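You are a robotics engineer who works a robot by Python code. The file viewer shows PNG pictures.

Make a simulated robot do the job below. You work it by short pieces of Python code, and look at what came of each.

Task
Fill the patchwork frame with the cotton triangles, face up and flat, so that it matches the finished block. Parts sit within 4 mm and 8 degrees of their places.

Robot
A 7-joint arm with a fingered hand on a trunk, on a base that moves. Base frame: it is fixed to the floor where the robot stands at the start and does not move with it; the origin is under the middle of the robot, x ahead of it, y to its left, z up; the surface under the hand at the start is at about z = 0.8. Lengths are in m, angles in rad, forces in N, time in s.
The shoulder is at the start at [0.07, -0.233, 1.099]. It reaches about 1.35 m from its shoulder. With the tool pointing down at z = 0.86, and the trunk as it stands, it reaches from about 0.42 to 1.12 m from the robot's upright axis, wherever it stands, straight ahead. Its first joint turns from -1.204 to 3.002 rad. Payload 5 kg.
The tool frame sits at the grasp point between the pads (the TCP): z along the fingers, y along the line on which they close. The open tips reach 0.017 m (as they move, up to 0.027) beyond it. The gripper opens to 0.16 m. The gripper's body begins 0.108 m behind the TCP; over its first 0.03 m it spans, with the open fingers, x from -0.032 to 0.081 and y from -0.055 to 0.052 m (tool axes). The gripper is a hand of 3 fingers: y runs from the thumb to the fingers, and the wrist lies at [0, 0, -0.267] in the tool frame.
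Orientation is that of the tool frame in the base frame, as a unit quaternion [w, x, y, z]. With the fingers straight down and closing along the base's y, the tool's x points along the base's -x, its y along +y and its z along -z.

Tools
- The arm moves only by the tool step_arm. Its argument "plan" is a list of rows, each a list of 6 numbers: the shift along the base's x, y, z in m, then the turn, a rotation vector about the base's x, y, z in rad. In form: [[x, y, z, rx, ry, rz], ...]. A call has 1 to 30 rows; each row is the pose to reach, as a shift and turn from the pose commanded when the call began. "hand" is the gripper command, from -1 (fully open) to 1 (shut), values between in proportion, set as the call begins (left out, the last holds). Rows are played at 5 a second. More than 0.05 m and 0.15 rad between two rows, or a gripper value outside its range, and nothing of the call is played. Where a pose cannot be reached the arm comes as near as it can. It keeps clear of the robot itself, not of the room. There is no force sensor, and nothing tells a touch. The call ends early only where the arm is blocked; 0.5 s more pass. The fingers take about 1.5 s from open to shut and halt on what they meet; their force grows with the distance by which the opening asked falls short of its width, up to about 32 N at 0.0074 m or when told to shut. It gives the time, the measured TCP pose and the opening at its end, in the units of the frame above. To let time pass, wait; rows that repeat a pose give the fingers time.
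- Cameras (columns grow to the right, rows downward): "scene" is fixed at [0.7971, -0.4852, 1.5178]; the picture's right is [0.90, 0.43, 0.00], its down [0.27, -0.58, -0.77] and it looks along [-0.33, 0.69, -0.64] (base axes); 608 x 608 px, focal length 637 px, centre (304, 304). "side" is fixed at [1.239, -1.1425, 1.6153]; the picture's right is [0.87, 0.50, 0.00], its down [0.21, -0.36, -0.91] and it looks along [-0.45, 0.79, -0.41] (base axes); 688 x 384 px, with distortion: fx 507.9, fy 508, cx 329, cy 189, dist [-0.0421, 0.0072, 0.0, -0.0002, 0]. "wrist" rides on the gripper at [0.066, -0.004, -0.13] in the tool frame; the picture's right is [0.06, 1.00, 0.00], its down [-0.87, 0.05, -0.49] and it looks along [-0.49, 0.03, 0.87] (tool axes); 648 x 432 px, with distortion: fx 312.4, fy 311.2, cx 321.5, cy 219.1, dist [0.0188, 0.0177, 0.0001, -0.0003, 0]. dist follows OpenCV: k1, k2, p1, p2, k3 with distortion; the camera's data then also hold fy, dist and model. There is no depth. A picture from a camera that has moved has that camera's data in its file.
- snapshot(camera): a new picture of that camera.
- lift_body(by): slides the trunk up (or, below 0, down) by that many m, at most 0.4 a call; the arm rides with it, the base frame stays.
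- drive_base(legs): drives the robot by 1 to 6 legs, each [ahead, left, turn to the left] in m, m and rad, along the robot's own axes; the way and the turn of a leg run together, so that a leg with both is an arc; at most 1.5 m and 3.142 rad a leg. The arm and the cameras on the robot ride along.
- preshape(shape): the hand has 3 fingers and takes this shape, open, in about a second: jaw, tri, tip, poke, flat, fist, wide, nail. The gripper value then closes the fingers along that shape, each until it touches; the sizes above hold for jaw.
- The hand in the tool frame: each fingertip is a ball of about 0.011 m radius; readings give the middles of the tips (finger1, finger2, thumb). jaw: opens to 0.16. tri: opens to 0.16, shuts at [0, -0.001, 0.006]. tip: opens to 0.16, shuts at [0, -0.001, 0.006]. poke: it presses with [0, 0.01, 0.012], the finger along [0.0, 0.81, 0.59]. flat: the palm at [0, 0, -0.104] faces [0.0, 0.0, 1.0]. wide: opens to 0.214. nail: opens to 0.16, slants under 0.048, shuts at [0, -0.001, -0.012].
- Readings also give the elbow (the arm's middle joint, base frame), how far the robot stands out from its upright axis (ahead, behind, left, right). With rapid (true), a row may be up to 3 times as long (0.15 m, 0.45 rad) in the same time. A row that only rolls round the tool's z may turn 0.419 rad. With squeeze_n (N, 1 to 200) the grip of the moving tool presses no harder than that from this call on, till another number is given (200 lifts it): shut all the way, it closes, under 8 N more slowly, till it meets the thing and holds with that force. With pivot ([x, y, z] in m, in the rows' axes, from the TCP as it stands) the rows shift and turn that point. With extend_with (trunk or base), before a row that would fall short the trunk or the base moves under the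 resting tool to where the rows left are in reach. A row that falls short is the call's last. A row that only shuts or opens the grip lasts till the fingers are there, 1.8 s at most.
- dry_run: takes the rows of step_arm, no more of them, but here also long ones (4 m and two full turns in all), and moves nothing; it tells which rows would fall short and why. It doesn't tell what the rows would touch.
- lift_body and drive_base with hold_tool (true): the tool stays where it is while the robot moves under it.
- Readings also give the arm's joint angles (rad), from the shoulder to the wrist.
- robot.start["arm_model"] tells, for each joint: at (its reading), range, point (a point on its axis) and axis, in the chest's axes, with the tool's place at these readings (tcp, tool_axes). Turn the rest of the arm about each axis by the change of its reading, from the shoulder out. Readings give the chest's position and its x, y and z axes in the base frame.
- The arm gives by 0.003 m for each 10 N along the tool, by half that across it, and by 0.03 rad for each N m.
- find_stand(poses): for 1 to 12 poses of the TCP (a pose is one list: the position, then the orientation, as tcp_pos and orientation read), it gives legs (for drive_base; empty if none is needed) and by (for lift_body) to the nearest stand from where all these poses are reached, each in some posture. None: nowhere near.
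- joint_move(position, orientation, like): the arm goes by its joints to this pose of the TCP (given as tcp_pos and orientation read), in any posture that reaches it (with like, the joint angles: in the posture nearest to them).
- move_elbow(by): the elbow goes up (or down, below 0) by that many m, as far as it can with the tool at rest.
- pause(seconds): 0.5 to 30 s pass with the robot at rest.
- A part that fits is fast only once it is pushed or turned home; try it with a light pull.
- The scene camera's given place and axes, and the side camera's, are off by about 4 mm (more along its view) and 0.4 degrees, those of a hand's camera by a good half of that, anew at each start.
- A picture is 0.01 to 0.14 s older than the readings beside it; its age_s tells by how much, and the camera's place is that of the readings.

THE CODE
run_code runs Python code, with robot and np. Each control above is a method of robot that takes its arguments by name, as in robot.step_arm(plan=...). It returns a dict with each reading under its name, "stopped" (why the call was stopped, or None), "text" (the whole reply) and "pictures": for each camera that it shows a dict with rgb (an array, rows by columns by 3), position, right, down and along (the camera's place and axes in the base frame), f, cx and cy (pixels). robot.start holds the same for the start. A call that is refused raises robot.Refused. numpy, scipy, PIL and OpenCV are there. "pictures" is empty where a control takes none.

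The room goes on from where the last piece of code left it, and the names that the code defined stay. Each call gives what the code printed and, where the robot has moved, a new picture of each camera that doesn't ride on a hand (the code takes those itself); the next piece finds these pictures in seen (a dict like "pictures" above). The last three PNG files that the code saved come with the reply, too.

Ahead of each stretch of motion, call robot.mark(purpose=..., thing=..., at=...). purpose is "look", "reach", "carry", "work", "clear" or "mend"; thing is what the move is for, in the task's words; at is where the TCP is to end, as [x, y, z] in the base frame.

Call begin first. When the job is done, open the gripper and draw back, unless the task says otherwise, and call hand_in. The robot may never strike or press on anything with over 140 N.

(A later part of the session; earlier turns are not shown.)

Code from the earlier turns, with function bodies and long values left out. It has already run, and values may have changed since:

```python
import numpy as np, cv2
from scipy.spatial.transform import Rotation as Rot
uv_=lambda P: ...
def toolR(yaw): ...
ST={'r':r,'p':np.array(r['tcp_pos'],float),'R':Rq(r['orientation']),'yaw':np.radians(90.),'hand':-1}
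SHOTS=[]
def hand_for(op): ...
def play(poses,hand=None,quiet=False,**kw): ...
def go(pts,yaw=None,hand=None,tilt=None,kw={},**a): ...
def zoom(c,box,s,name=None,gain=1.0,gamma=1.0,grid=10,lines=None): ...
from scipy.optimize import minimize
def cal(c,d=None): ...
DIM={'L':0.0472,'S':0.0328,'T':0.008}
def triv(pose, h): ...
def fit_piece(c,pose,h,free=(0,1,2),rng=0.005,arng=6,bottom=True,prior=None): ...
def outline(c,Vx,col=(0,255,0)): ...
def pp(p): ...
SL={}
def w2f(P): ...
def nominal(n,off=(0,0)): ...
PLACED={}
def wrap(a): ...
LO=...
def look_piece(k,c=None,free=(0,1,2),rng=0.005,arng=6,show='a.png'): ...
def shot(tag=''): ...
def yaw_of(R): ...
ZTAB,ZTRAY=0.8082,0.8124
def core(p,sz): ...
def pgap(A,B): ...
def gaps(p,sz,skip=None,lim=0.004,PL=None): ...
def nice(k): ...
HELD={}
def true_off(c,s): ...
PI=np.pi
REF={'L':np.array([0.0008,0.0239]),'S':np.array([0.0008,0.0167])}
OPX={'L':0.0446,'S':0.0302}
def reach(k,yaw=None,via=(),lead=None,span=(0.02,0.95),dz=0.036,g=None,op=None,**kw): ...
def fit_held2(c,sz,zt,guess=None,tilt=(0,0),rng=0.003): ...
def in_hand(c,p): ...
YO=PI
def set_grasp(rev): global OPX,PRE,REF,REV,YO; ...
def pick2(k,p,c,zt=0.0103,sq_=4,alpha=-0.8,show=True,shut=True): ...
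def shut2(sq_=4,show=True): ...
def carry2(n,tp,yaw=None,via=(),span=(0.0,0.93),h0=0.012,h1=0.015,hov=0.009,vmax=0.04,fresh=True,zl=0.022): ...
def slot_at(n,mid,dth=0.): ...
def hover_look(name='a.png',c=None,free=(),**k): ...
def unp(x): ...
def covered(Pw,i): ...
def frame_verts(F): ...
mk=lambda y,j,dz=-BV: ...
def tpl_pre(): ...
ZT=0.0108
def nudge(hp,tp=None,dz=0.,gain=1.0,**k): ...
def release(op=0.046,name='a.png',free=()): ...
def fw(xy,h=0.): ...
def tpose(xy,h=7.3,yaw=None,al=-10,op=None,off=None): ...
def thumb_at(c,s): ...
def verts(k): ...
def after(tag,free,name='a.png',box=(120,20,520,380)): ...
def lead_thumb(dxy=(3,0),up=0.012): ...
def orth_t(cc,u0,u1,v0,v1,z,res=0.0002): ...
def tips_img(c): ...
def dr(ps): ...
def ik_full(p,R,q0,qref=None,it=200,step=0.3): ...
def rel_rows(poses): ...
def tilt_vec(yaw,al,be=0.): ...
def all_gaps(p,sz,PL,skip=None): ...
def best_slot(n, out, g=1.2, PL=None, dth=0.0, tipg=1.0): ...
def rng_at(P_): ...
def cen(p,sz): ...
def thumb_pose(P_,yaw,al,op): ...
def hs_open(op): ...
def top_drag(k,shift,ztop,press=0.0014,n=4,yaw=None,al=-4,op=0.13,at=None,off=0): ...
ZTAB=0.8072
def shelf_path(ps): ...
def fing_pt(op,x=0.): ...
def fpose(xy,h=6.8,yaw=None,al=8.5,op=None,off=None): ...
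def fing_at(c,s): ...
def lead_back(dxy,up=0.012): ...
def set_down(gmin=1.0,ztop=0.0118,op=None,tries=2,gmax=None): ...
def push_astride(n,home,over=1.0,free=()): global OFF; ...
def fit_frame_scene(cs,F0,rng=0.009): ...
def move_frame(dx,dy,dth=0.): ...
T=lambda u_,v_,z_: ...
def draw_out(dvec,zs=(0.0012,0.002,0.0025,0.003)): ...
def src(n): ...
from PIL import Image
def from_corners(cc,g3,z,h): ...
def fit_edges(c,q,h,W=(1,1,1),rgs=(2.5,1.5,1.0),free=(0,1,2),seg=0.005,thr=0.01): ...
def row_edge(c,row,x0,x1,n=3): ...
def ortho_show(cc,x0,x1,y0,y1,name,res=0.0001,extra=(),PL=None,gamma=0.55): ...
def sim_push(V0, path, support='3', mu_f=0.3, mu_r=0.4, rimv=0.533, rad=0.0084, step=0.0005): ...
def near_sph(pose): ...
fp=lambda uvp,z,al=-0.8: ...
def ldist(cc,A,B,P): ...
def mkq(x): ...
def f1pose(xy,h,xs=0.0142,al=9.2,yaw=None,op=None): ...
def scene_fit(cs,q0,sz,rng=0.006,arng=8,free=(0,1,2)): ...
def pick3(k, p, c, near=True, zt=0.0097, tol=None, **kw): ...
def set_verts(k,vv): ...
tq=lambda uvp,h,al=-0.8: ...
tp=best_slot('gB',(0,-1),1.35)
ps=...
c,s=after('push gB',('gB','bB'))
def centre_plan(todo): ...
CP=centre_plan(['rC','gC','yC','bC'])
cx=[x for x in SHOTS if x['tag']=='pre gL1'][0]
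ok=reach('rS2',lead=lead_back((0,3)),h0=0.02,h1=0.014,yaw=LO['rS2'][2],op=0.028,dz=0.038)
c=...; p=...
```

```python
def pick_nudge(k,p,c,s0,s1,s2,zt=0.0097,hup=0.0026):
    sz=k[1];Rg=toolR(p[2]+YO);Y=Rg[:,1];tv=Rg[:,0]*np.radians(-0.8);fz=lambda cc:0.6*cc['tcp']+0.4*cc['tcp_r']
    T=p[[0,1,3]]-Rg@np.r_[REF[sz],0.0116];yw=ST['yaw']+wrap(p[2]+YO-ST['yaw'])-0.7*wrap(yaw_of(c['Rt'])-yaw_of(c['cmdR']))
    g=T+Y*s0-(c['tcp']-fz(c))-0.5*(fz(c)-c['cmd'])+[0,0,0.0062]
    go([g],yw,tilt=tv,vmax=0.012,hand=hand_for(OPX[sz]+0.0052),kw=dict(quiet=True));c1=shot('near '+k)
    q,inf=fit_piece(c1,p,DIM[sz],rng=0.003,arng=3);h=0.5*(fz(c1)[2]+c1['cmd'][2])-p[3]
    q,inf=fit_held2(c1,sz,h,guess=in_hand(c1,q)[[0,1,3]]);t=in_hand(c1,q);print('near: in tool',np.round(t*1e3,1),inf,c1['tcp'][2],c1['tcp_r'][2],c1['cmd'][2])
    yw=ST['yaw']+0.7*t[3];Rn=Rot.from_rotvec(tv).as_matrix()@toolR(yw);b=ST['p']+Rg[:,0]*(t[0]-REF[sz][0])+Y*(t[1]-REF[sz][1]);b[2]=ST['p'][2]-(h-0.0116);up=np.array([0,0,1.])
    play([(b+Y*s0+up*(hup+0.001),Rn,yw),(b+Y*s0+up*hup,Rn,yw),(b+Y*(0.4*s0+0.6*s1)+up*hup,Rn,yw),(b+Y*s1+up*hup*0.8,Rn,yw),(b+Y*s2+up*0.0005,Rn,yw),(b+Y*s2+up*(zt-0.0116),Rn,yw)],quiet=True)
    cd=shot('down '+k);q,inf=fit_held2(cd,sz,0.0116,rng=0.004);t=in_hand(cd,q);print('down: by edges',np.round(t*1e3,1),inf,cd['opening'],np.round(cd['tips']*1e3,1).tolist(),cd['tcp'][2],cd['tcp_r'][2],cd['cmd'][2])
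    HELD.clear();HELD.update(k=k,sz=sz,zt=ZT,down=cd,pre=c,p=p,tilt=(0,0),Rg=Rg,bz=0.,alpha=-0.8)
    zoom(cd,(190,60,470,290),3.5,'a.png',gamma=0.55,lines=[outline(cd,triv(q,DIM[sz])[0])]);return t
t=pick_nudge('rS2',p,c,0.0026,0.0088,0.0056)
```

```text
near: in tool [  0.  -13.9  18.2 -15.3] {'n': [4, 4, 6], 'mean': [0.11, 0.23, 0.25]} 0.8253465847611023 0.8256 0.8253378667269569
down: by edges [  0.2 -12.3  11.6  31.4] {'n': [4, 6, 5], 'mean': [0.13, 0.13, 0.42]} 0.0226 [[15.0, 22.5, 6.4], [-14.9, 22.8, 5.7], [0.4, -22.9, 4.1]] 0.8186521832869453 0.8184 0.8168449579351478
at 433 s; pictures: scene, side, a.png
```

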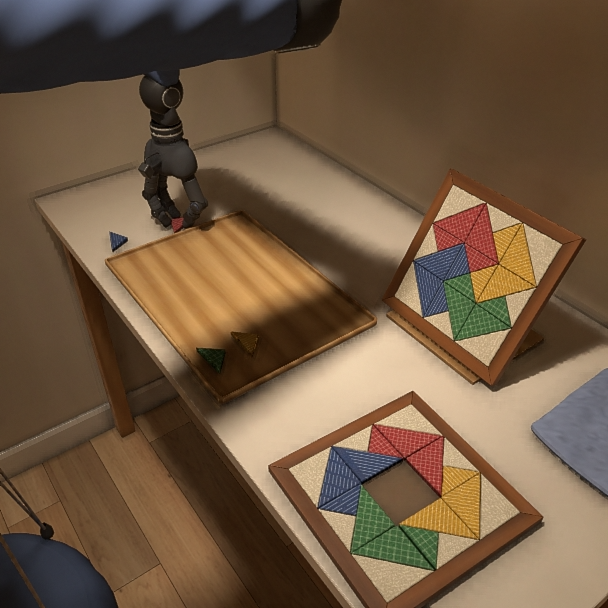

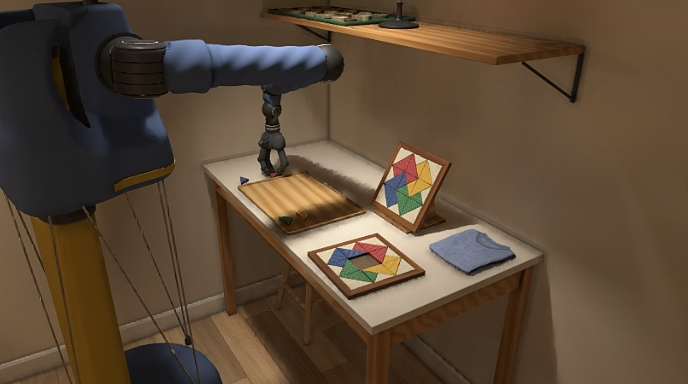

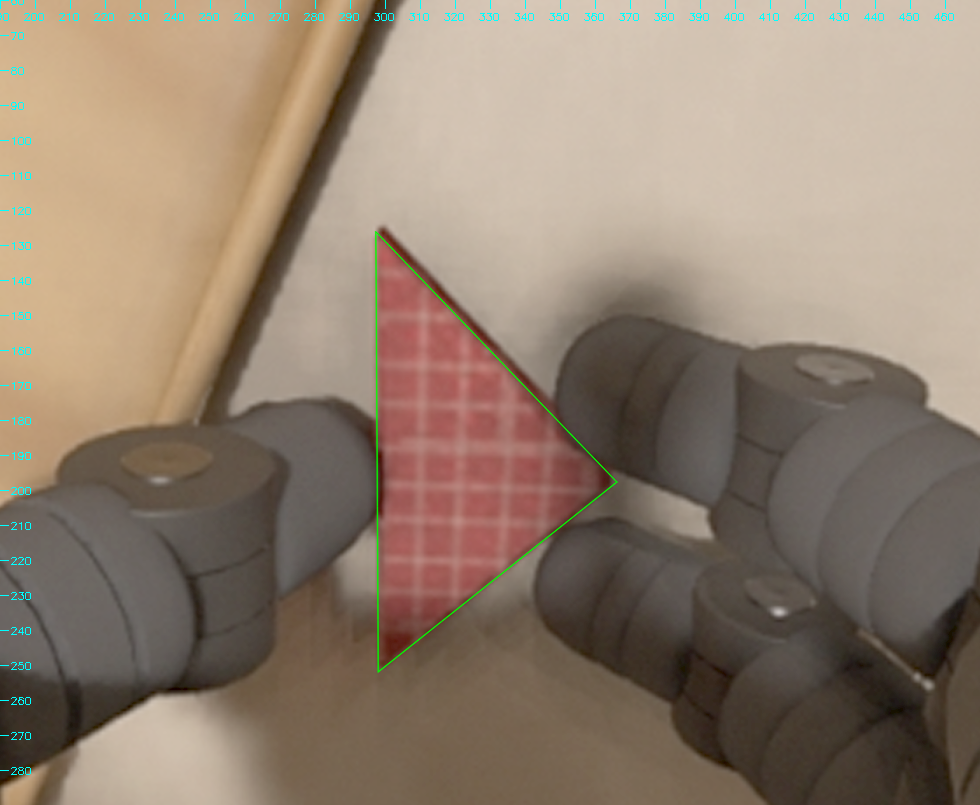

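```python
r=shut2();ti=tips_img(HELD['shut']);print(ti)
q,inf=fit_held2(HELD['shut'],'S',0.0116);print(np.round(in_hand(HELD['shut'],q)*1e3,1),inf)
```

```text
shut 0.0185 (want 0.0180) [[15.6, 17.7, 5.9], [-14.8, 18.6, 6.0], [-0.4, -22.3, 4.9]] in tool [  2.  -12.6  10.6] t 433.7
(array([ 17.9759,  18.7885, -21.5247]), np.float64(16.90687467088847))
[  2.  -12.3  11.6  40.4] {'n': [3, 4, 3], 'mean': [-0.11, -0.14, -0.37]}
at 434 s; pictures: scene, side, a.png
```

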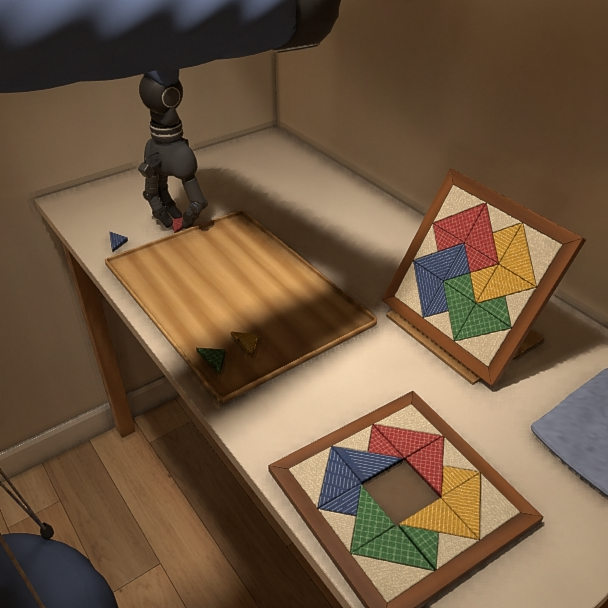

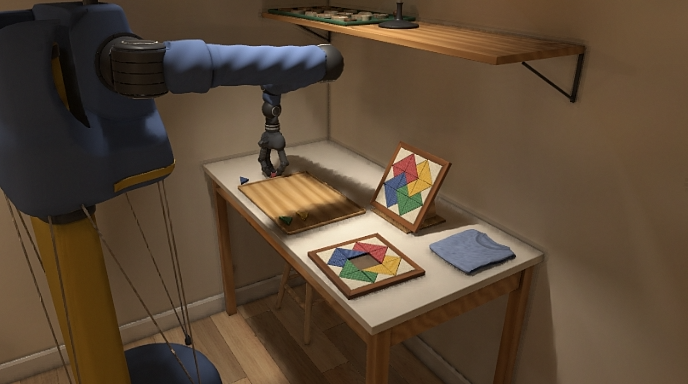

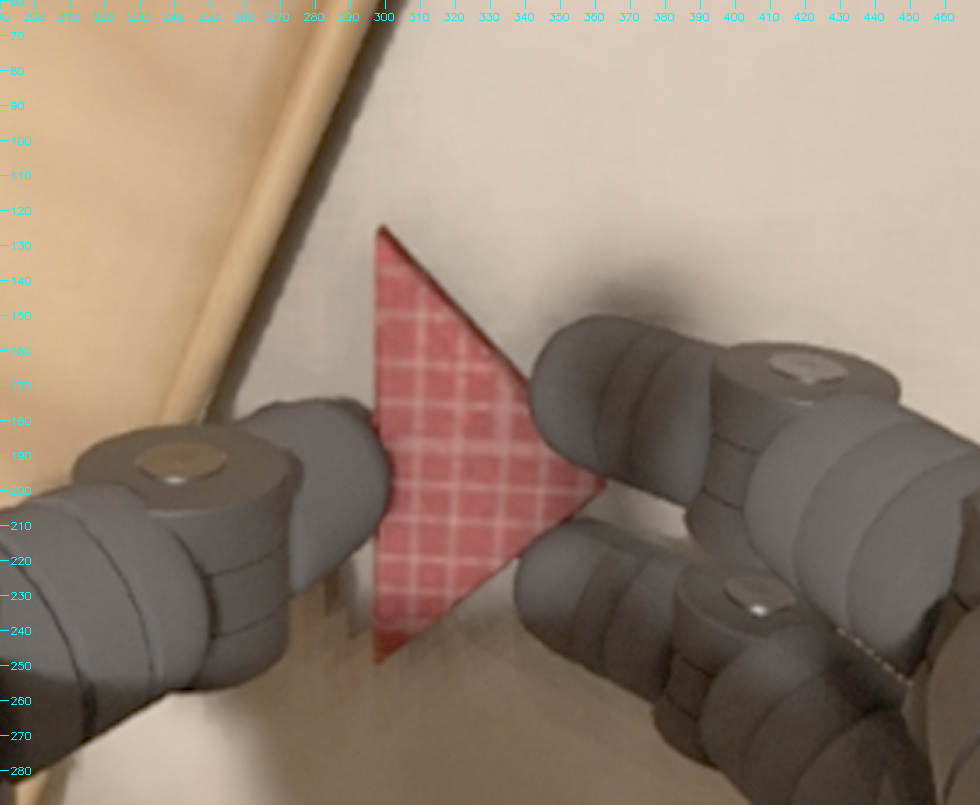

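```python
HELD['zt']=ZT;HELD['op']=0.0175
ok=carry2('rC',CP['rC'],yaw=np.radians(235.3),hov=0.006,h0=0.018,h1=0.02,zl=0.024)
if ok: c,s,hp=hover_look()
```

```text
lift opening 0.0178 creep (array([ 0.17,  0.45, -0.13]), -0.02)
yaw 174 -> 235
rows 22 block/wall clear [0.138, 0.201] z [0.845 0.848 0.85  0.856 0.847 0.843] zmax 0.856 shelf 0.048
t 439.8 tcp [0.7174, 0.0212, 0.8418] err mm [ 0.8 -1.2 -1. ] mrad [-3. -1. -4.] open 0.0176 q [ 1.64  1.45 -2.04  1.95 -1.2  -0.14 -0.81] elb [0.85 0.04 1.37] 
view [-0.1  0.  -0.9] [ 1.2 -0.5 -0. ] rms 0.60 seen 14 | cT moved(-0.1,-0.1,-1.2°) v0.63 n0.70; cB moved(-0.6,-0.1,0.5°) v0.63 n0.71
held ncc 0.79 in tool [  1.4 -12.1] edge-tex [1.  0.2] gaps {'rTL': 2.53, 'rLf': 3.99, 'rT': 0.78} | off target (frame x,y) [-0.43  0.38] -0.91° top over rim 17.9 cmd z 0.8428
at 440 s; pictures: scene, side, a.png
```

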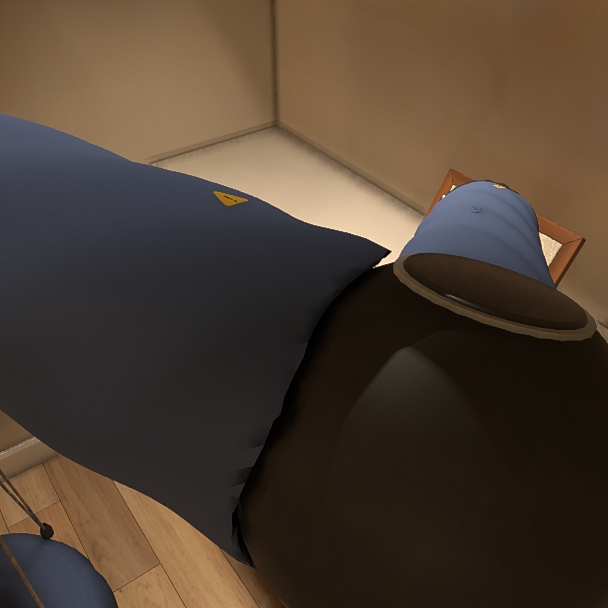

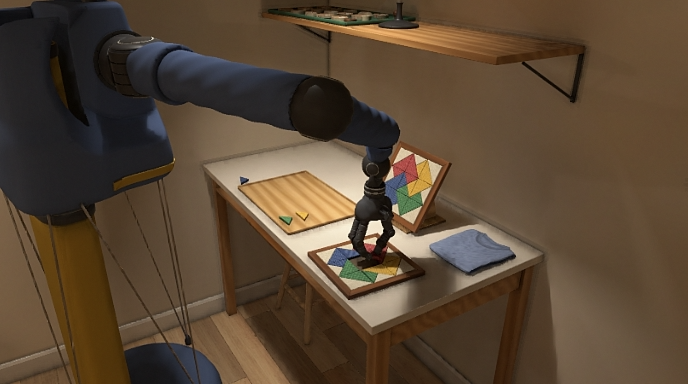

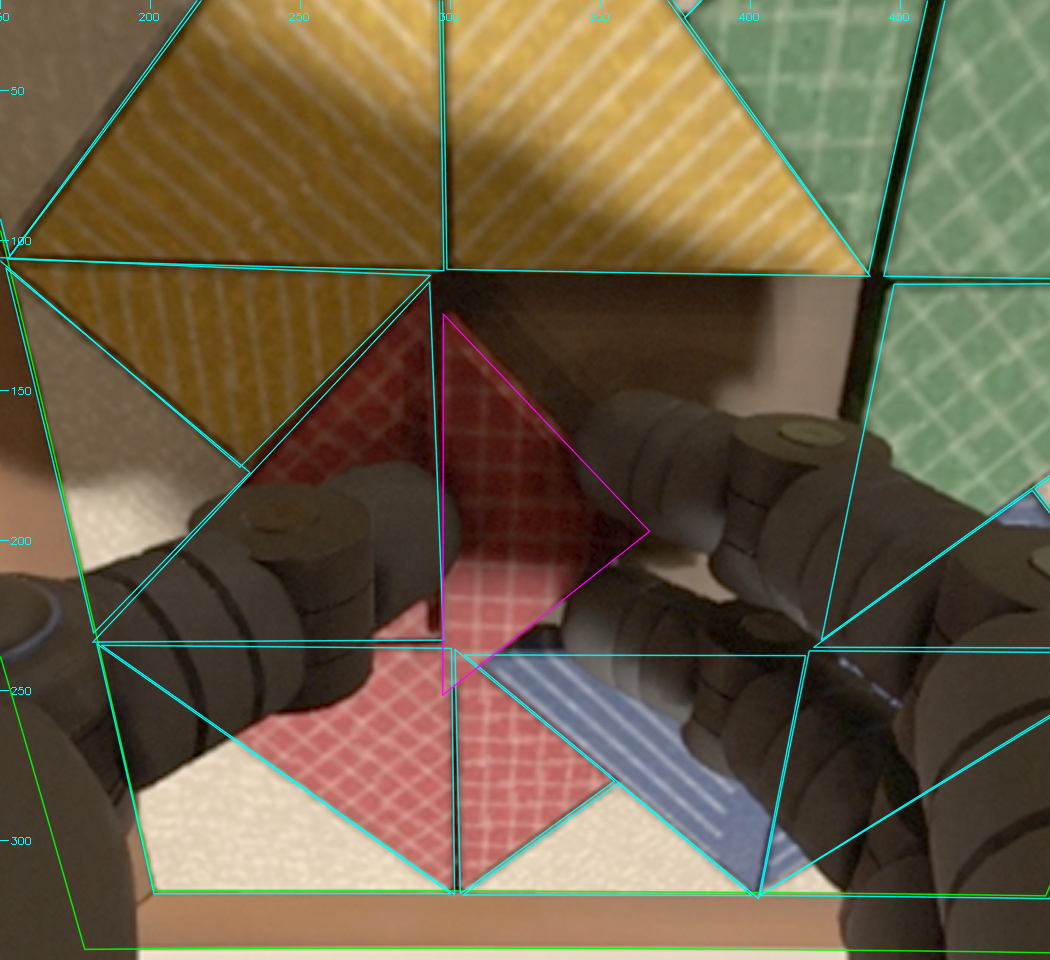

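```python
HELD['tp']=slot_at('rC',(-0.4,35.7),0.7);print(gaps(HELD['tp'],'S'))
c,s=set_down(gmin=1.05,ztop=0.0120,op=0.030,gmax=1.0)
```

```text
{'rTL': 3.2, 'yTR': 3.58, 'yT': 3.56, 'rT': 1.67, 'yR': 3.64}
opening 0.0176 t 440.5
view [0.1 0.5 0.1] [ 1.6  0.5 -0.7] rms 0.56 seen 15 | cT moved(-0.1,0.0,-1.3°) v0.60 n0.73
held ncc 0.77 in tool [  1.4 -12.1] edge-tex [0.7 0.7] gaps {'rTL': 2.93, 'yTR': 3.95, 'yT': 3.91, 'rT': 1.38} | off target (frame x,y) [-0.32  0.18] -0.18° top over rim 12.0 cmd z 0.8369
view [0.1 0.5 0.1] [ 1.4  0.5 -0.6] rms 0.51 seen 16 | cT moved(0.1,0.0,-0.9°) v0.55 n0.75; *rC moved(0.6,-0.1,-1.2°) v0.98 n0.80
   rC off nominal [0.  1.2] -0.7° {'rTL': 3.56, 'yTR': 3.38, 'rT': 0.82, 'yR': 3.13}
opening 0.0295 t 441.5 landed - aimed (tool x,y) [0.63 0.09] -1.20° ncc 0.80 | 6dof ncc 0.81 corner heights [ 0.  -0.6  0.5]
  same camera: [0.55 0.18] [[-0.3, 1.8], [34.1, 35.4], [-33.9, 36.2]] off [-1.4  0.8  0.4]
at 442 s; pictures: scene, side, a.png
```

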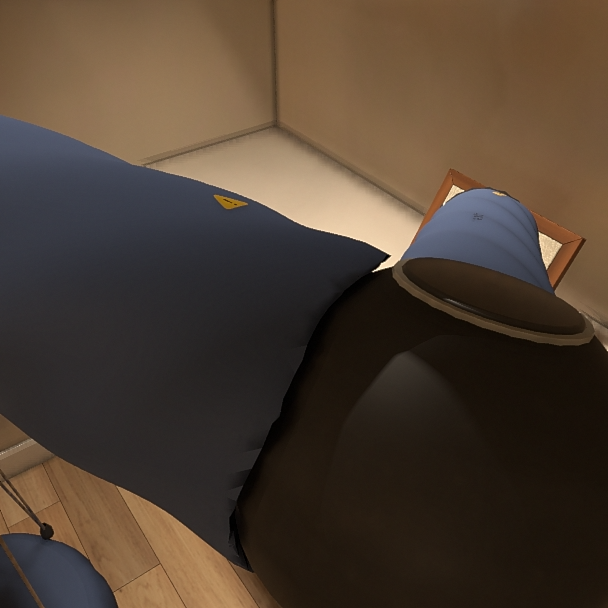

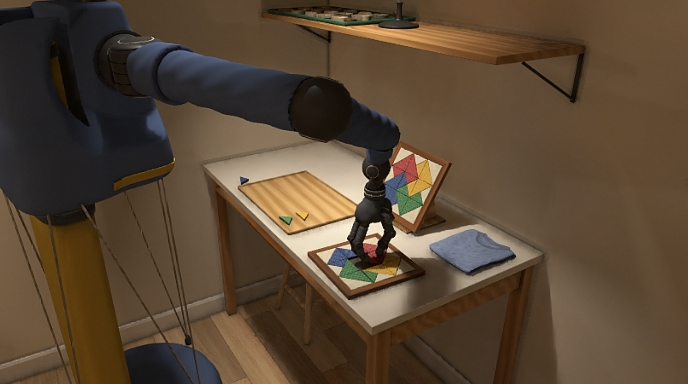

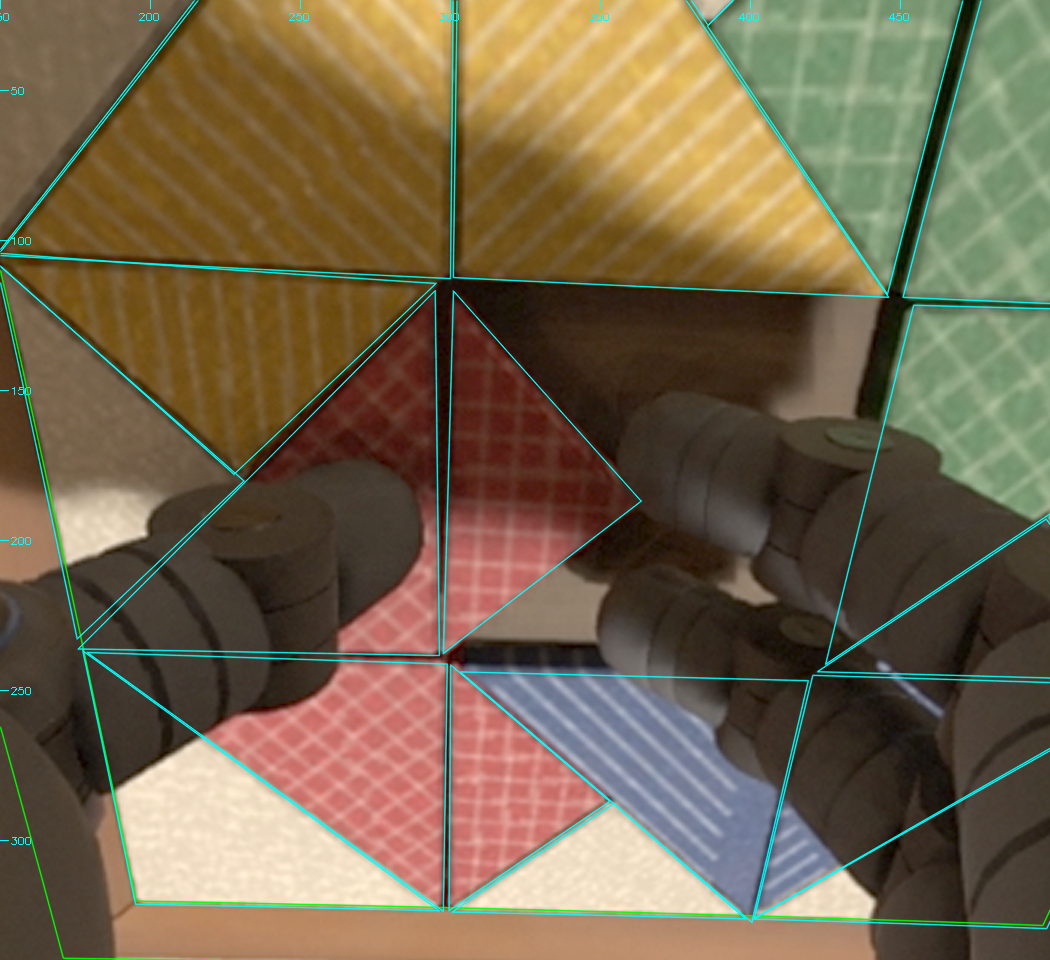

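```python
CP=centre_plan(['gC','yC','bC'])
set_grasp(True)
ok=reach('gS1',lead=lead_back((0,0)),h0=0.02,h1=0.012,yaw=LO['gS1'][2]+PI)
if ok:
    p,c=look_piece('gS1')
    Image.fromarray(orth_t(cal(c),0.205,0.325,0.215,0.335,ZTRAY,0.00013)).save('b.png')
    print(np.round([uv_(x)[:2] for x in triv(p,DIM['S'])[0]],4))
```

```text
seam 1.72 {'gC': [-1.2, -1.0], 'yC': [-0.2, -0.7], 'bC': [-0.9, 0.6]}
yaw 237 -> 245
rows 14 block/wall clear [0.162, 0.412] z [0.84  0.849 0.855 0.86  0.853 0.848] zmax 0.861 shelf 0.155
t 444.7 tcp [0.3611, 0.1166, 0.8487] err mm [2.3 0.1 0.3] mrad [-2.  0.  0.] open 0.0366 q [ 1.52  0.88 -2.    2.3  -1.23 -0.33 -0.08] elb [0.66 0.29 1.36] 
shelf 0.156
gS1 [0.3524 0.1013 64.7 deg z 0.8124 tilt 0.0 0.0] -> [0.3515 0.1015 64.8 deg z 0.8124 tilt 0.0 0.0] [5, 8, 4] 0.29 [-0.24, -0.18, -0.25]
[[0.2611 0.2886]
 [0.2288 0.253 ]
 [0.2967 0.2563]]
at 445 s; pictures: scene, side, a.png, b.png
```

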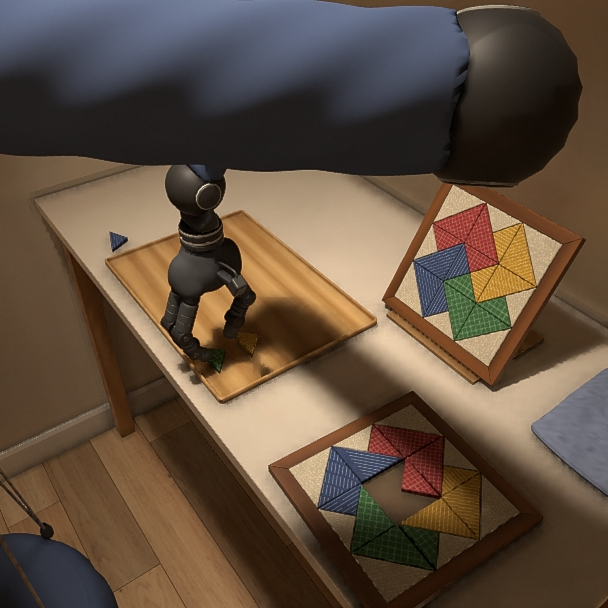

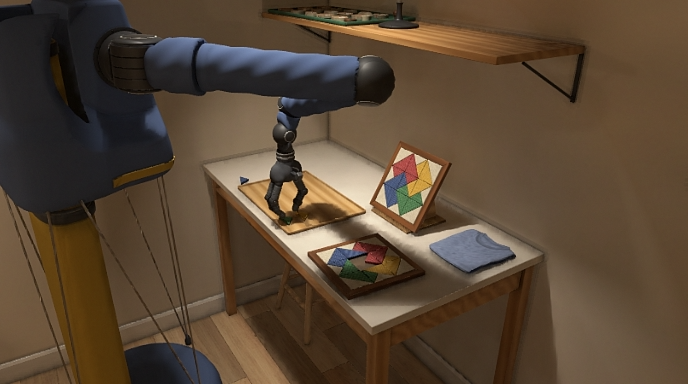

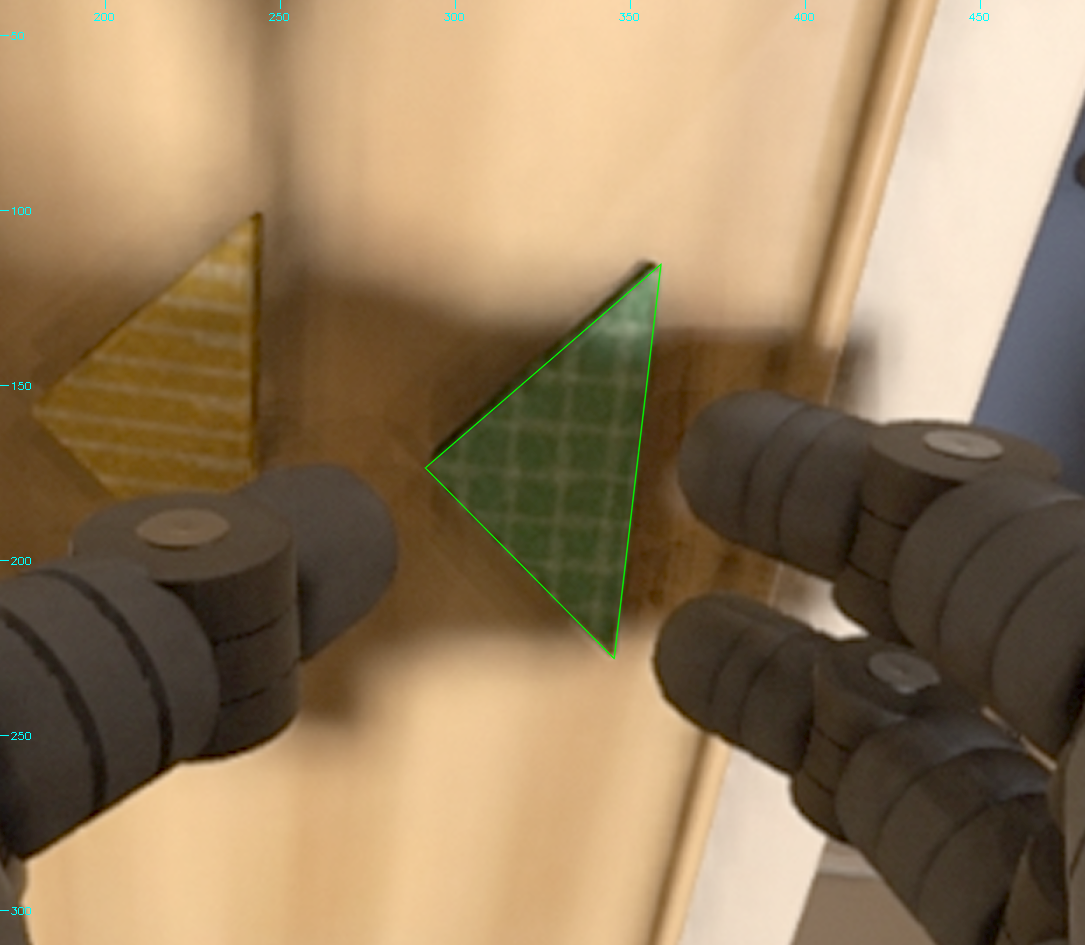

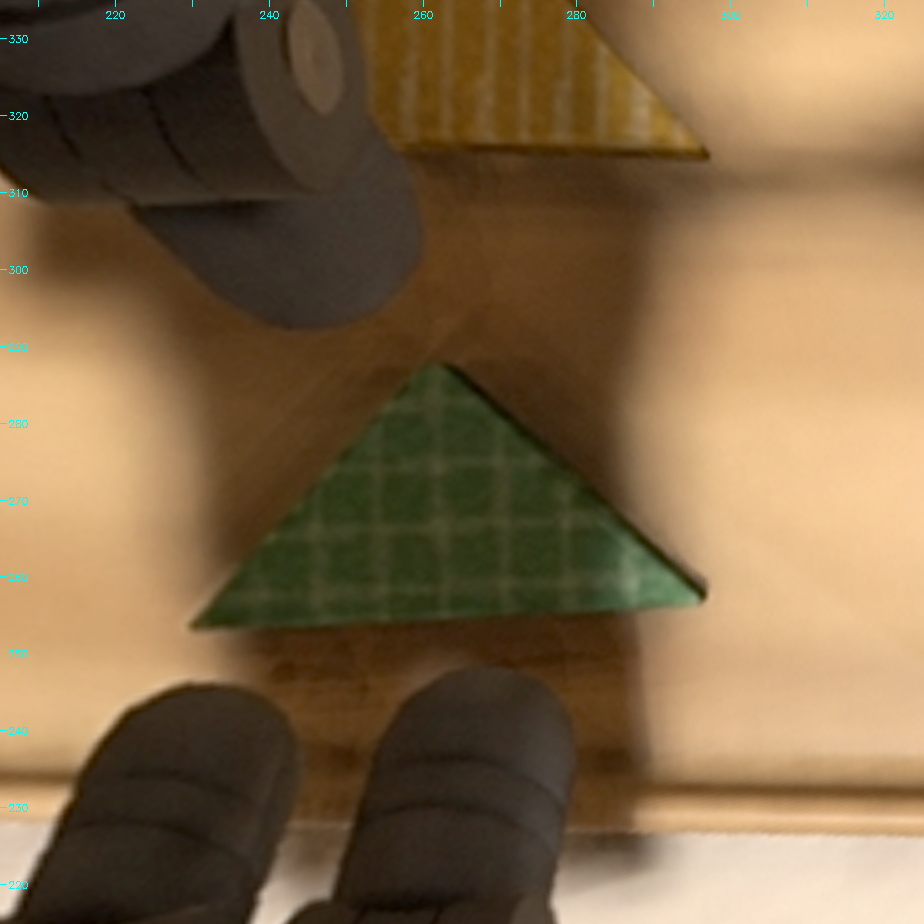

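```python
pick2('gS1',p,c,zt=0.0097,shut=False);cd=HELD['down'];q,inf=fit_held2(cd,'S',0.0116);print('by edges',np.round(in_hand(cd,q)*1e3,1),inf)
if abs(HELD['ex'])<0.0012:
    r=shut2();ti=tips_img(HELD['shut']);print(ti)
    if r['opening']>0.0272:
        HELD['zt']=ZT
        ok=carry2('gC',CP['gC'],yaw=np.radians(237.4),hov=0.006,h0=0.02,h1=0.02)
        if ok: c,s,hp=hover_look(name='b.png')
```

```text
near: to go [ 0.9 -0.8 -4.2] z bias 0.5 off [-2.5  1.   1.7]
down: in tool [ 0.5 16.7 11.6] give 2.03 op 0.0331 [[15.4, 27.4, 5.7], [-14.5, 27.3, 6.3], [-0.2, -27.6, 5.5]] cmd z over top 8.5
by edges [ 1.3 16.5 11.6  4.3] {'n': [6, 2, 3], 'mean': [0.04, 0.08, 0.1]}
shut 0.0278 (want 0.0287) [[15.5, 24.5, 5.4], [-15.4, 23.8, 7.7], [0.7, -26.7, 5.2]] in tool [ 0.4 16.1 12. ] t 447.3
(array([ 24.8601,  23.4414, -26.6838]), np.float64(27.834513712005375))
lift opening 0.0273 creep (array([-0.42,  0.26,  1.08]), 0.07)
yaw 245 -> 237
rows 13 block/wall clear [0.194, 0.455] z [0.849 0.852 0.855 0.857 0.849 0.843] zmax 0.858 shelf 0.166
t 451.7 tcp [0.6924, -0.0146, 0.8422] err mm [-0.5 -1.2 -0.6] mrad [-1.  0. -1.] open 0.0272 q [ 1.55  1.52 -1.98  2.03 -1.19 -0.18 -0.83] elb [0.86 0.01 1.37] 
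view [ 0.1  1.4 -0.2] [0.9 0.9 1.4] rms 0.42 seen 15 | 
held ncc 0.75 in tool [ 1.  16.1] edge-tex [ 1.3 -1. ] gaps {'bBL': 2.03, 'bL': 2.46, 'bB': 2.6, 'gB': 0.71} | off target (frame x,y) [-0.7 -0.5] -1.04° top over rim 17.9 cmd z 0.8428
at 452 s; pictures: scene, side, a.png, b.png
```

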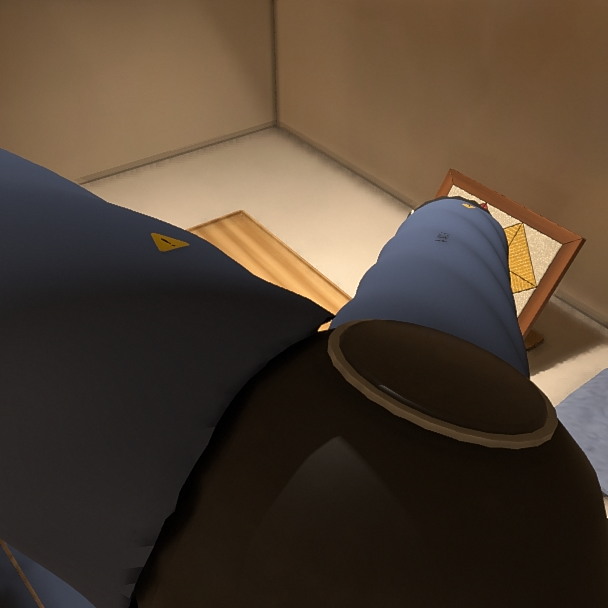

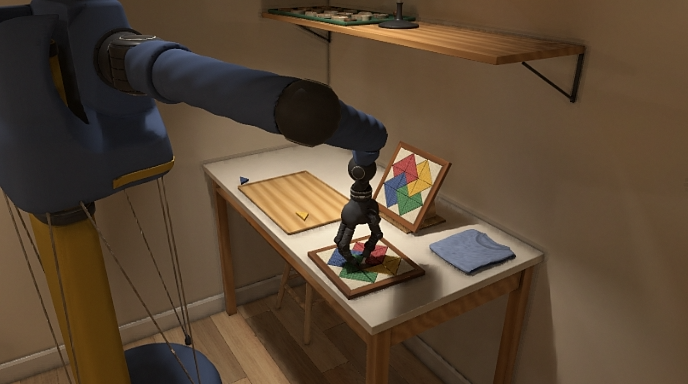

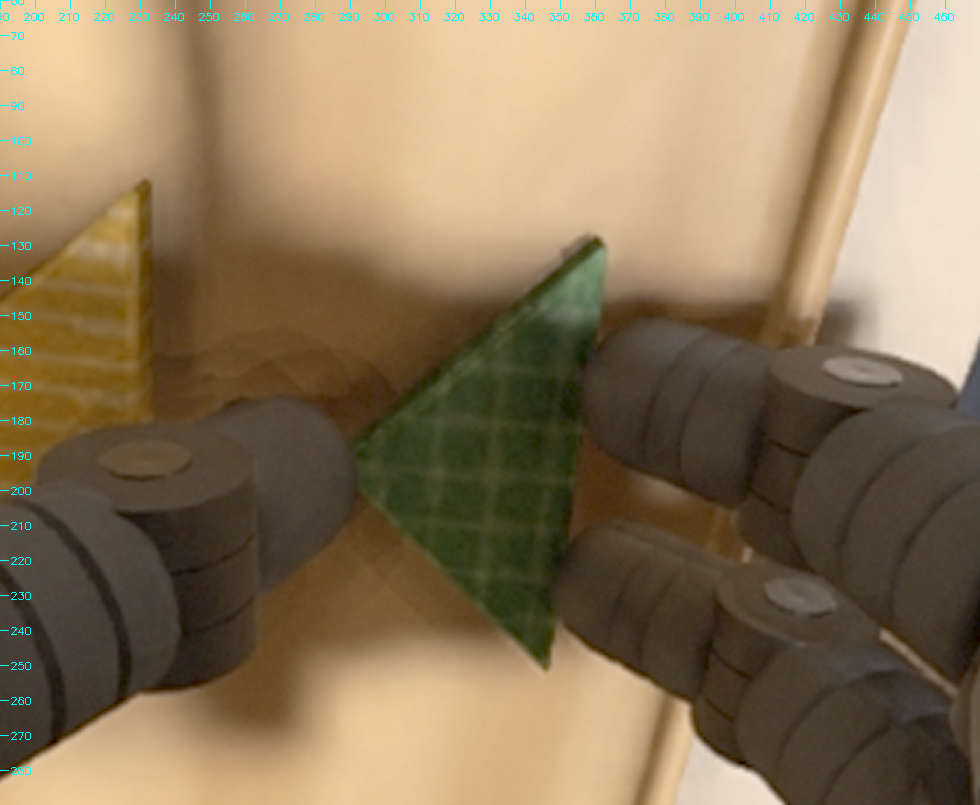

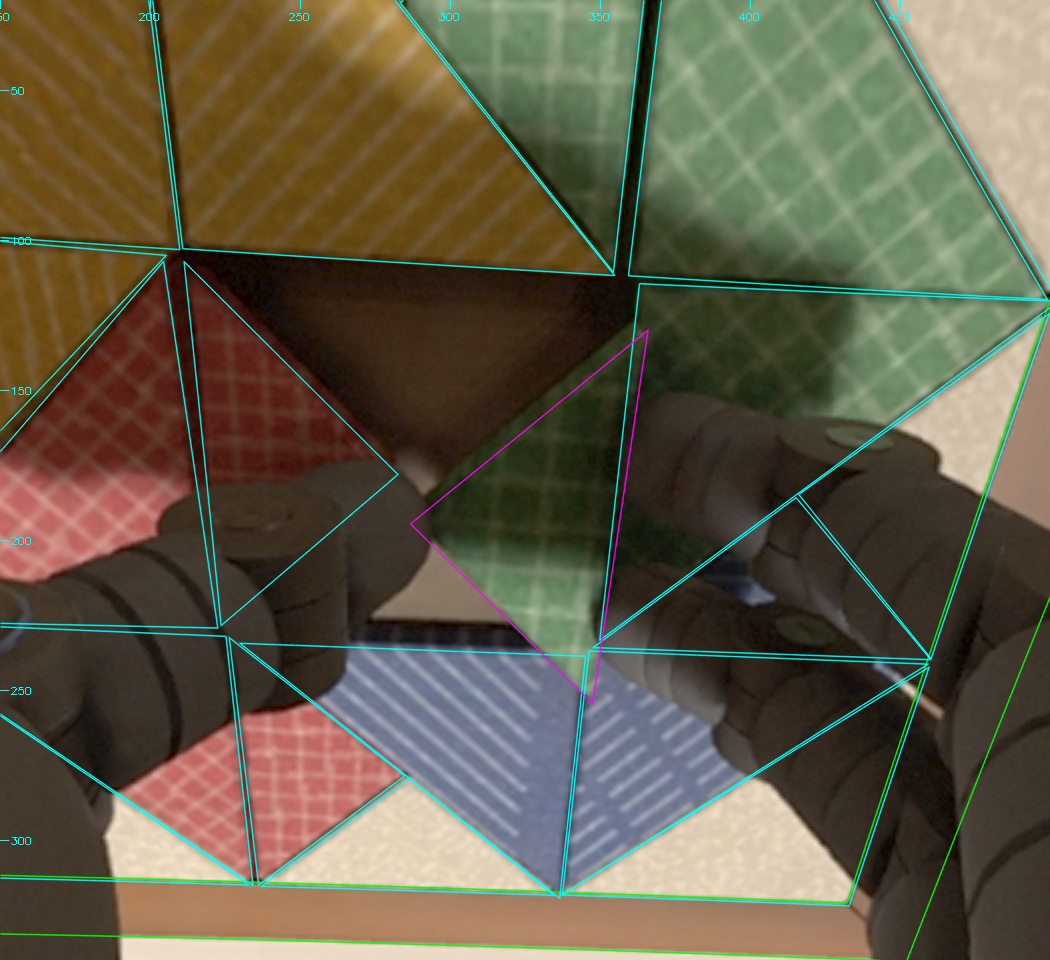

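```python
HELD['tp']=slot_at('gC',(-0.6,-35.9),0.6);print(gaps(HELD['tp'],'S'))
c,s=set_down(gmin=1.05,ztop=0.0122,op=0.038,gmax=1.0)
```

```text
{'bBL': 2.71, 'bL': 3.72, 'bB': 2.16, 'gB': 1.72}
opening 0.0272 t 452.6
view [ 0.9  0.5 -0.9] [0.6 0.8 1.5] rms 0.48 seen 15 | 
held ncc 0.74 in tool [ 1.  16.1] edge-tex [0.1 0. ] gaps {'bBL': 2.59, 'bL': 2.57, 'bB': 3.28, 'gB': 3.07, 'rC': 3.25} | off target (frame x,y) [-1.09  1.36] -0.13° top over rim 12.6 cmd z 0.8371
opening 0.0272 t 453.1
view [ 0.7  0.5 -0.5] [-0.6  1.4  1.3] rms 0.46 seen 15 | 
held ncc 0.74 in tool [ 1.  16.1] edge-tex [0.1 0. ] gaps {'bBL': 1.91, 'bL': 3.71, 'bB': 1.01, 'gB': 0.48} | off target (frame x,y) [-0.28 -1.21] -0.11° top over rim 12.9 cmd z 0.8368
opening 0.0272 t 453.6
view [-0.3  0.  -0.4] [-0.6  0.4  1.8] rms 0.43 seen 15 | 
held ncc 0.74 in tool [ 1.  16.1] edge-tex [ 0.1 -0. ] gaps {'bBL': 3.08, 'gBR': 3.69, 'bB': 2.32, 'gB': 1.74} | off target (frame x,y) [0.64 0.06] 0.40° top over rim 12.1 cmd z 0.8364
view [-0.2  0.  -0.4] [-0.9  0.5  1.6] rms 0.42 seen 16 | *gC moved(-0.5,0.2,-0.6°) v1.00 n0.80
   gC off nominal [-0.7 -1. ] 0.4° {'bBL': 2.77, 'bL': 3.66, 'bB': 2.52, 'gB': 1.95}
opening 0.0371 t 454.6 landed - aimed (tool x,y) [-0.52 -0.25] -0.60° ncc 0.80 | 6dof ncc 0.80 corner heights [-0.  -0.4  0.4]
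  same camera: [-0.46 -0.29] [[-0.9, -1.6], [-34.6, -35.9], [33.4, -35.4]] off [-1.2  0.4  0.2]
at 455 s; pictures: scene, side, a.png
```

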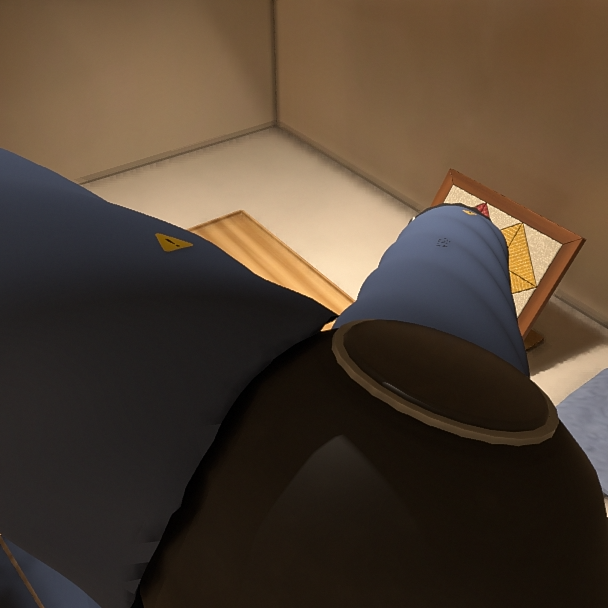

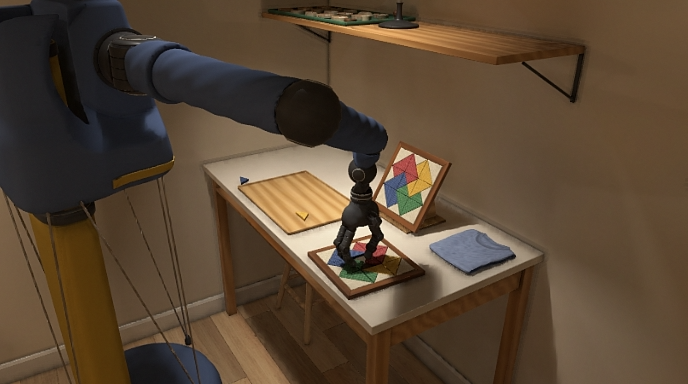

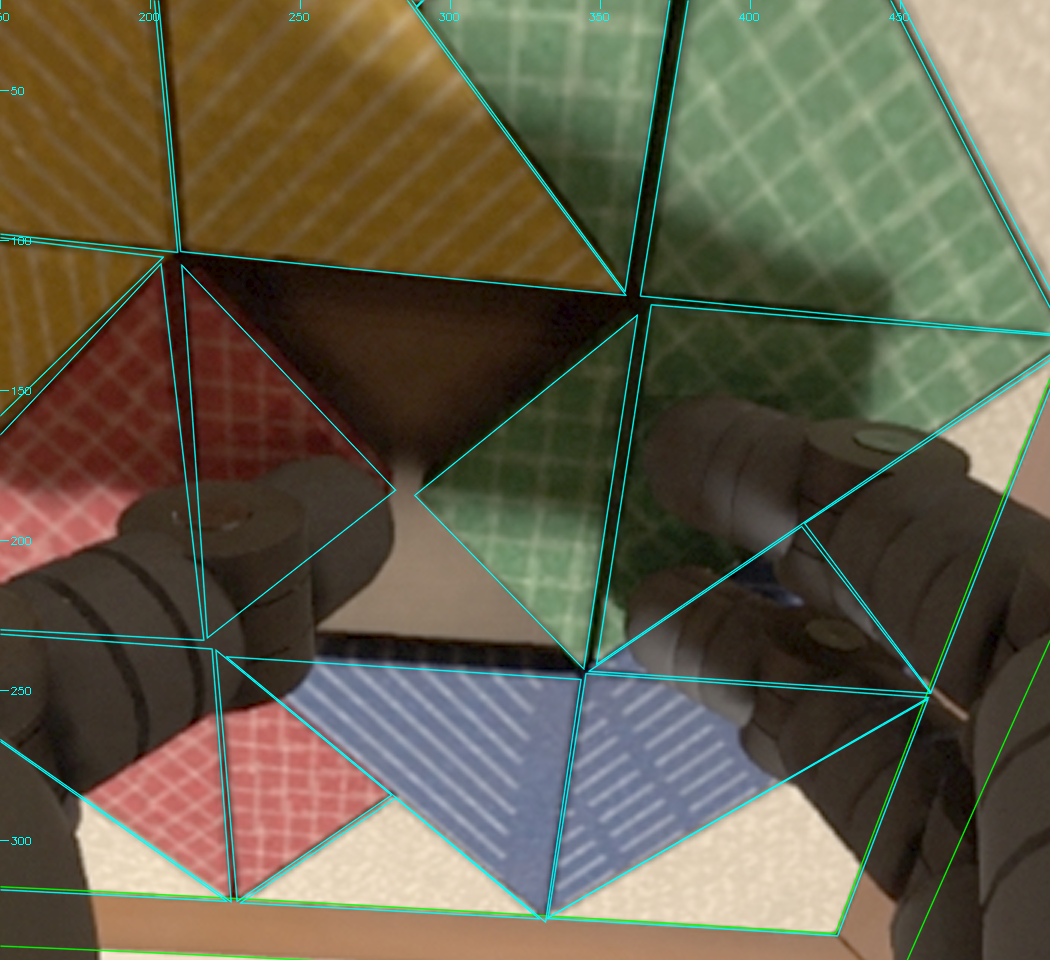

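```python
CP=centre_plan(['yC','bC'])
cx=[x for x in SHOTS if x['tag']=='pre gS1'][-1];q,inf=fit_piece(cx,LO['yS2'],DIM['S'],rng=0.004,arng=4);print(pp(q),inf['n'],inf['rms']);LO['yS2']=q
ok=reach('yS2',lead=lead_back((0,0)),h0=0.02,h1=0.012,yaw=LO['yS2'][2]+PI)
if ok: p,c=look_piece('yS2')
```

```text
seam 1.56 {'yC': [0.0, -0.4], 'bC': [-0.4, 0.4]}
[0.3805 0.1564 59.8 deg z 0.8124 tilt 0.0 0.0] [1, 4, 5] 0.19
yaw 239 -> 240
rows 14 block/wall clear [0.176, 0.436] z [0.839 0.848 0.854 0.86  0.853 0.848] zmax 0.861 shelf 0.16
t 458.3 tcp [0.3883, 0.1718, 0.8478] err mm [ 0.2  0.7 -0.6] mrad [ 2. -1. -1.] open 0.0359 q [ 1.53  0.87 -1.98  2.17 -1.22 -0.26 -0.1 ] elb [0.66 0.3  1.36] 
shelf 0.154
yS2 [0.3805 0.1564 59.8 deg z 0.8124 tilt 0.0 0.0] -> [0.3825 0.1557 60.3 deg z 0.8124 tilt 0.0 0.0] [5, 8, 5] 0.45 [-0.21, -0.08, -0.21]
at 458 s; pictures: scene, side, a.png
```

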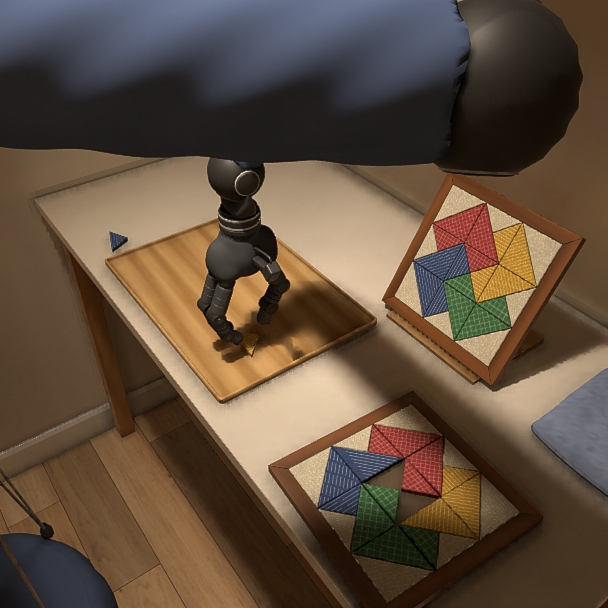

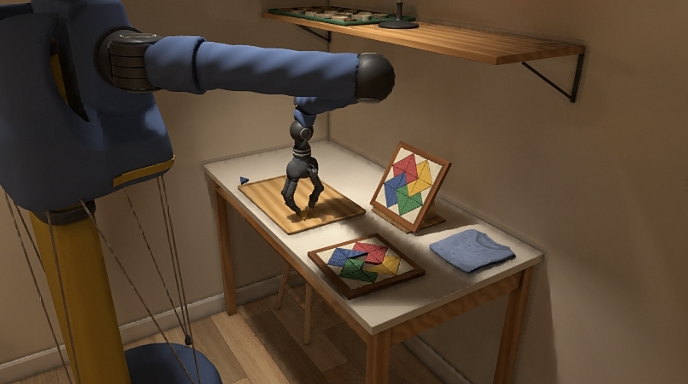

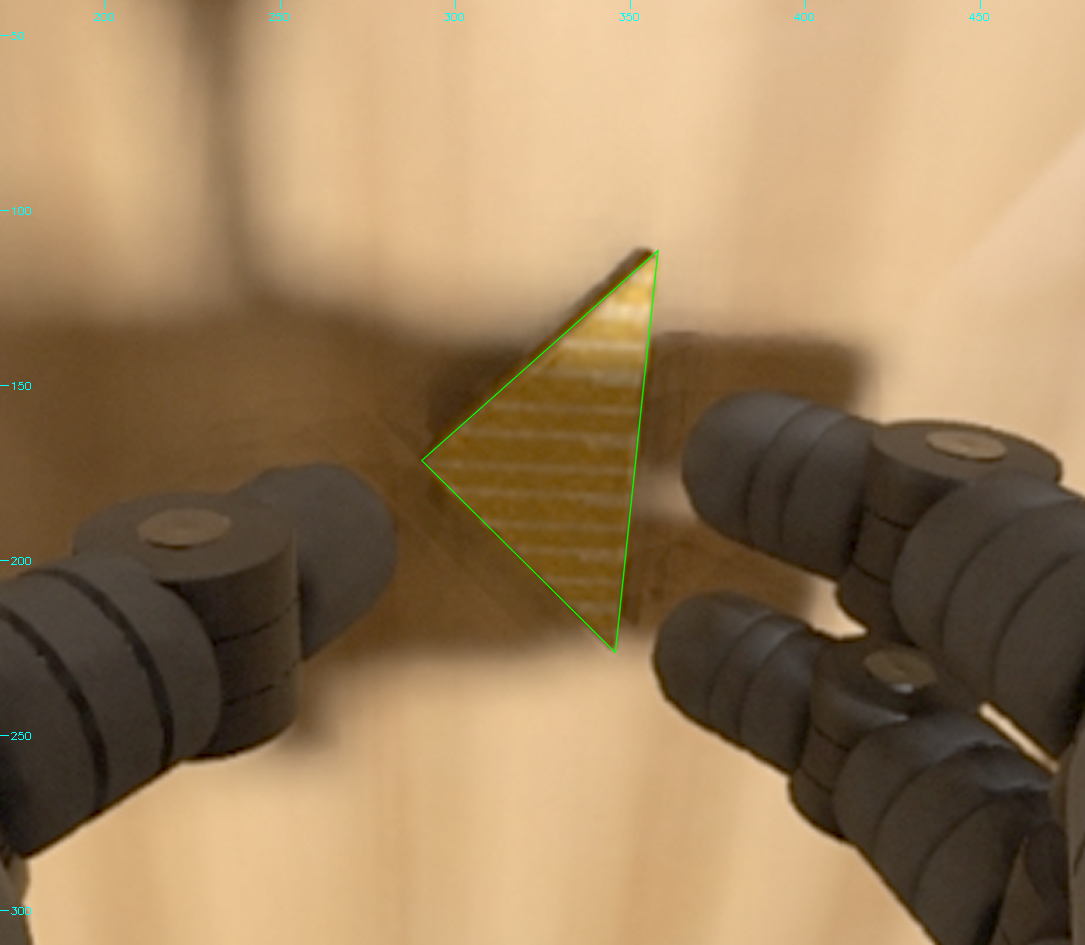

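```python
pick2('yS2',p,c,zt=0.0097,shut=False);cd=HELD['down'];q,inf=fit_held2(cd,'S',0.0116);print('by edges',np.round(in_hand(cd,q)*1e3,1),inf)
zoom(cd,(270,100,390,280),5,'c.png',gamma=0.6,lines=[outline(cd,triv(q,DIM['S'])[0])])
if abs(HELD['ex'])<0.0012:
    r=shut2(show=False);ti=tips_img(HELD['shut']);print(ti)
    if r['opening']>0.0270:
        HELD['zt']=ZT
        ok=carry2('yC',CP['yC'],yaw=np.radians(327.4),hov=0.006,h0=0.02,h1=0.02)
        if ok: c,s,hp=hover_look(name='b.png')
```

```text
near: to go [-1.1 -0.8 -3.3] z bias 0.3 off [ 0.4  0.8 -0.3]
down: in tool [ 1.5 16.6 11.9] give 2.13 op 0.032 [[14.5, 28.0, 7.2], [-15.0, 26.9, 6.1], [0.3, -27.9, 4.9]] cmd z over top 10.2
by edges [  3.2  16.   11.6 -38.1] {'n': [5, 3, 3], 'mean': [0.0, 0.24, 0.22]}
shut 0.0264 (want 0.0287) [[14.5, 23.9, 6.8], [-14.6, 24.0, 6.2], [-0.1, -25.9, 4.6]] in tool [ 1.3 15.5 12.2] t 461.0
(array([ 22.0504,  24.2018, -26.5016]), np.float64(26.62773823603756))
at 461 s; pictures: scene, side, a.png, c.png
```

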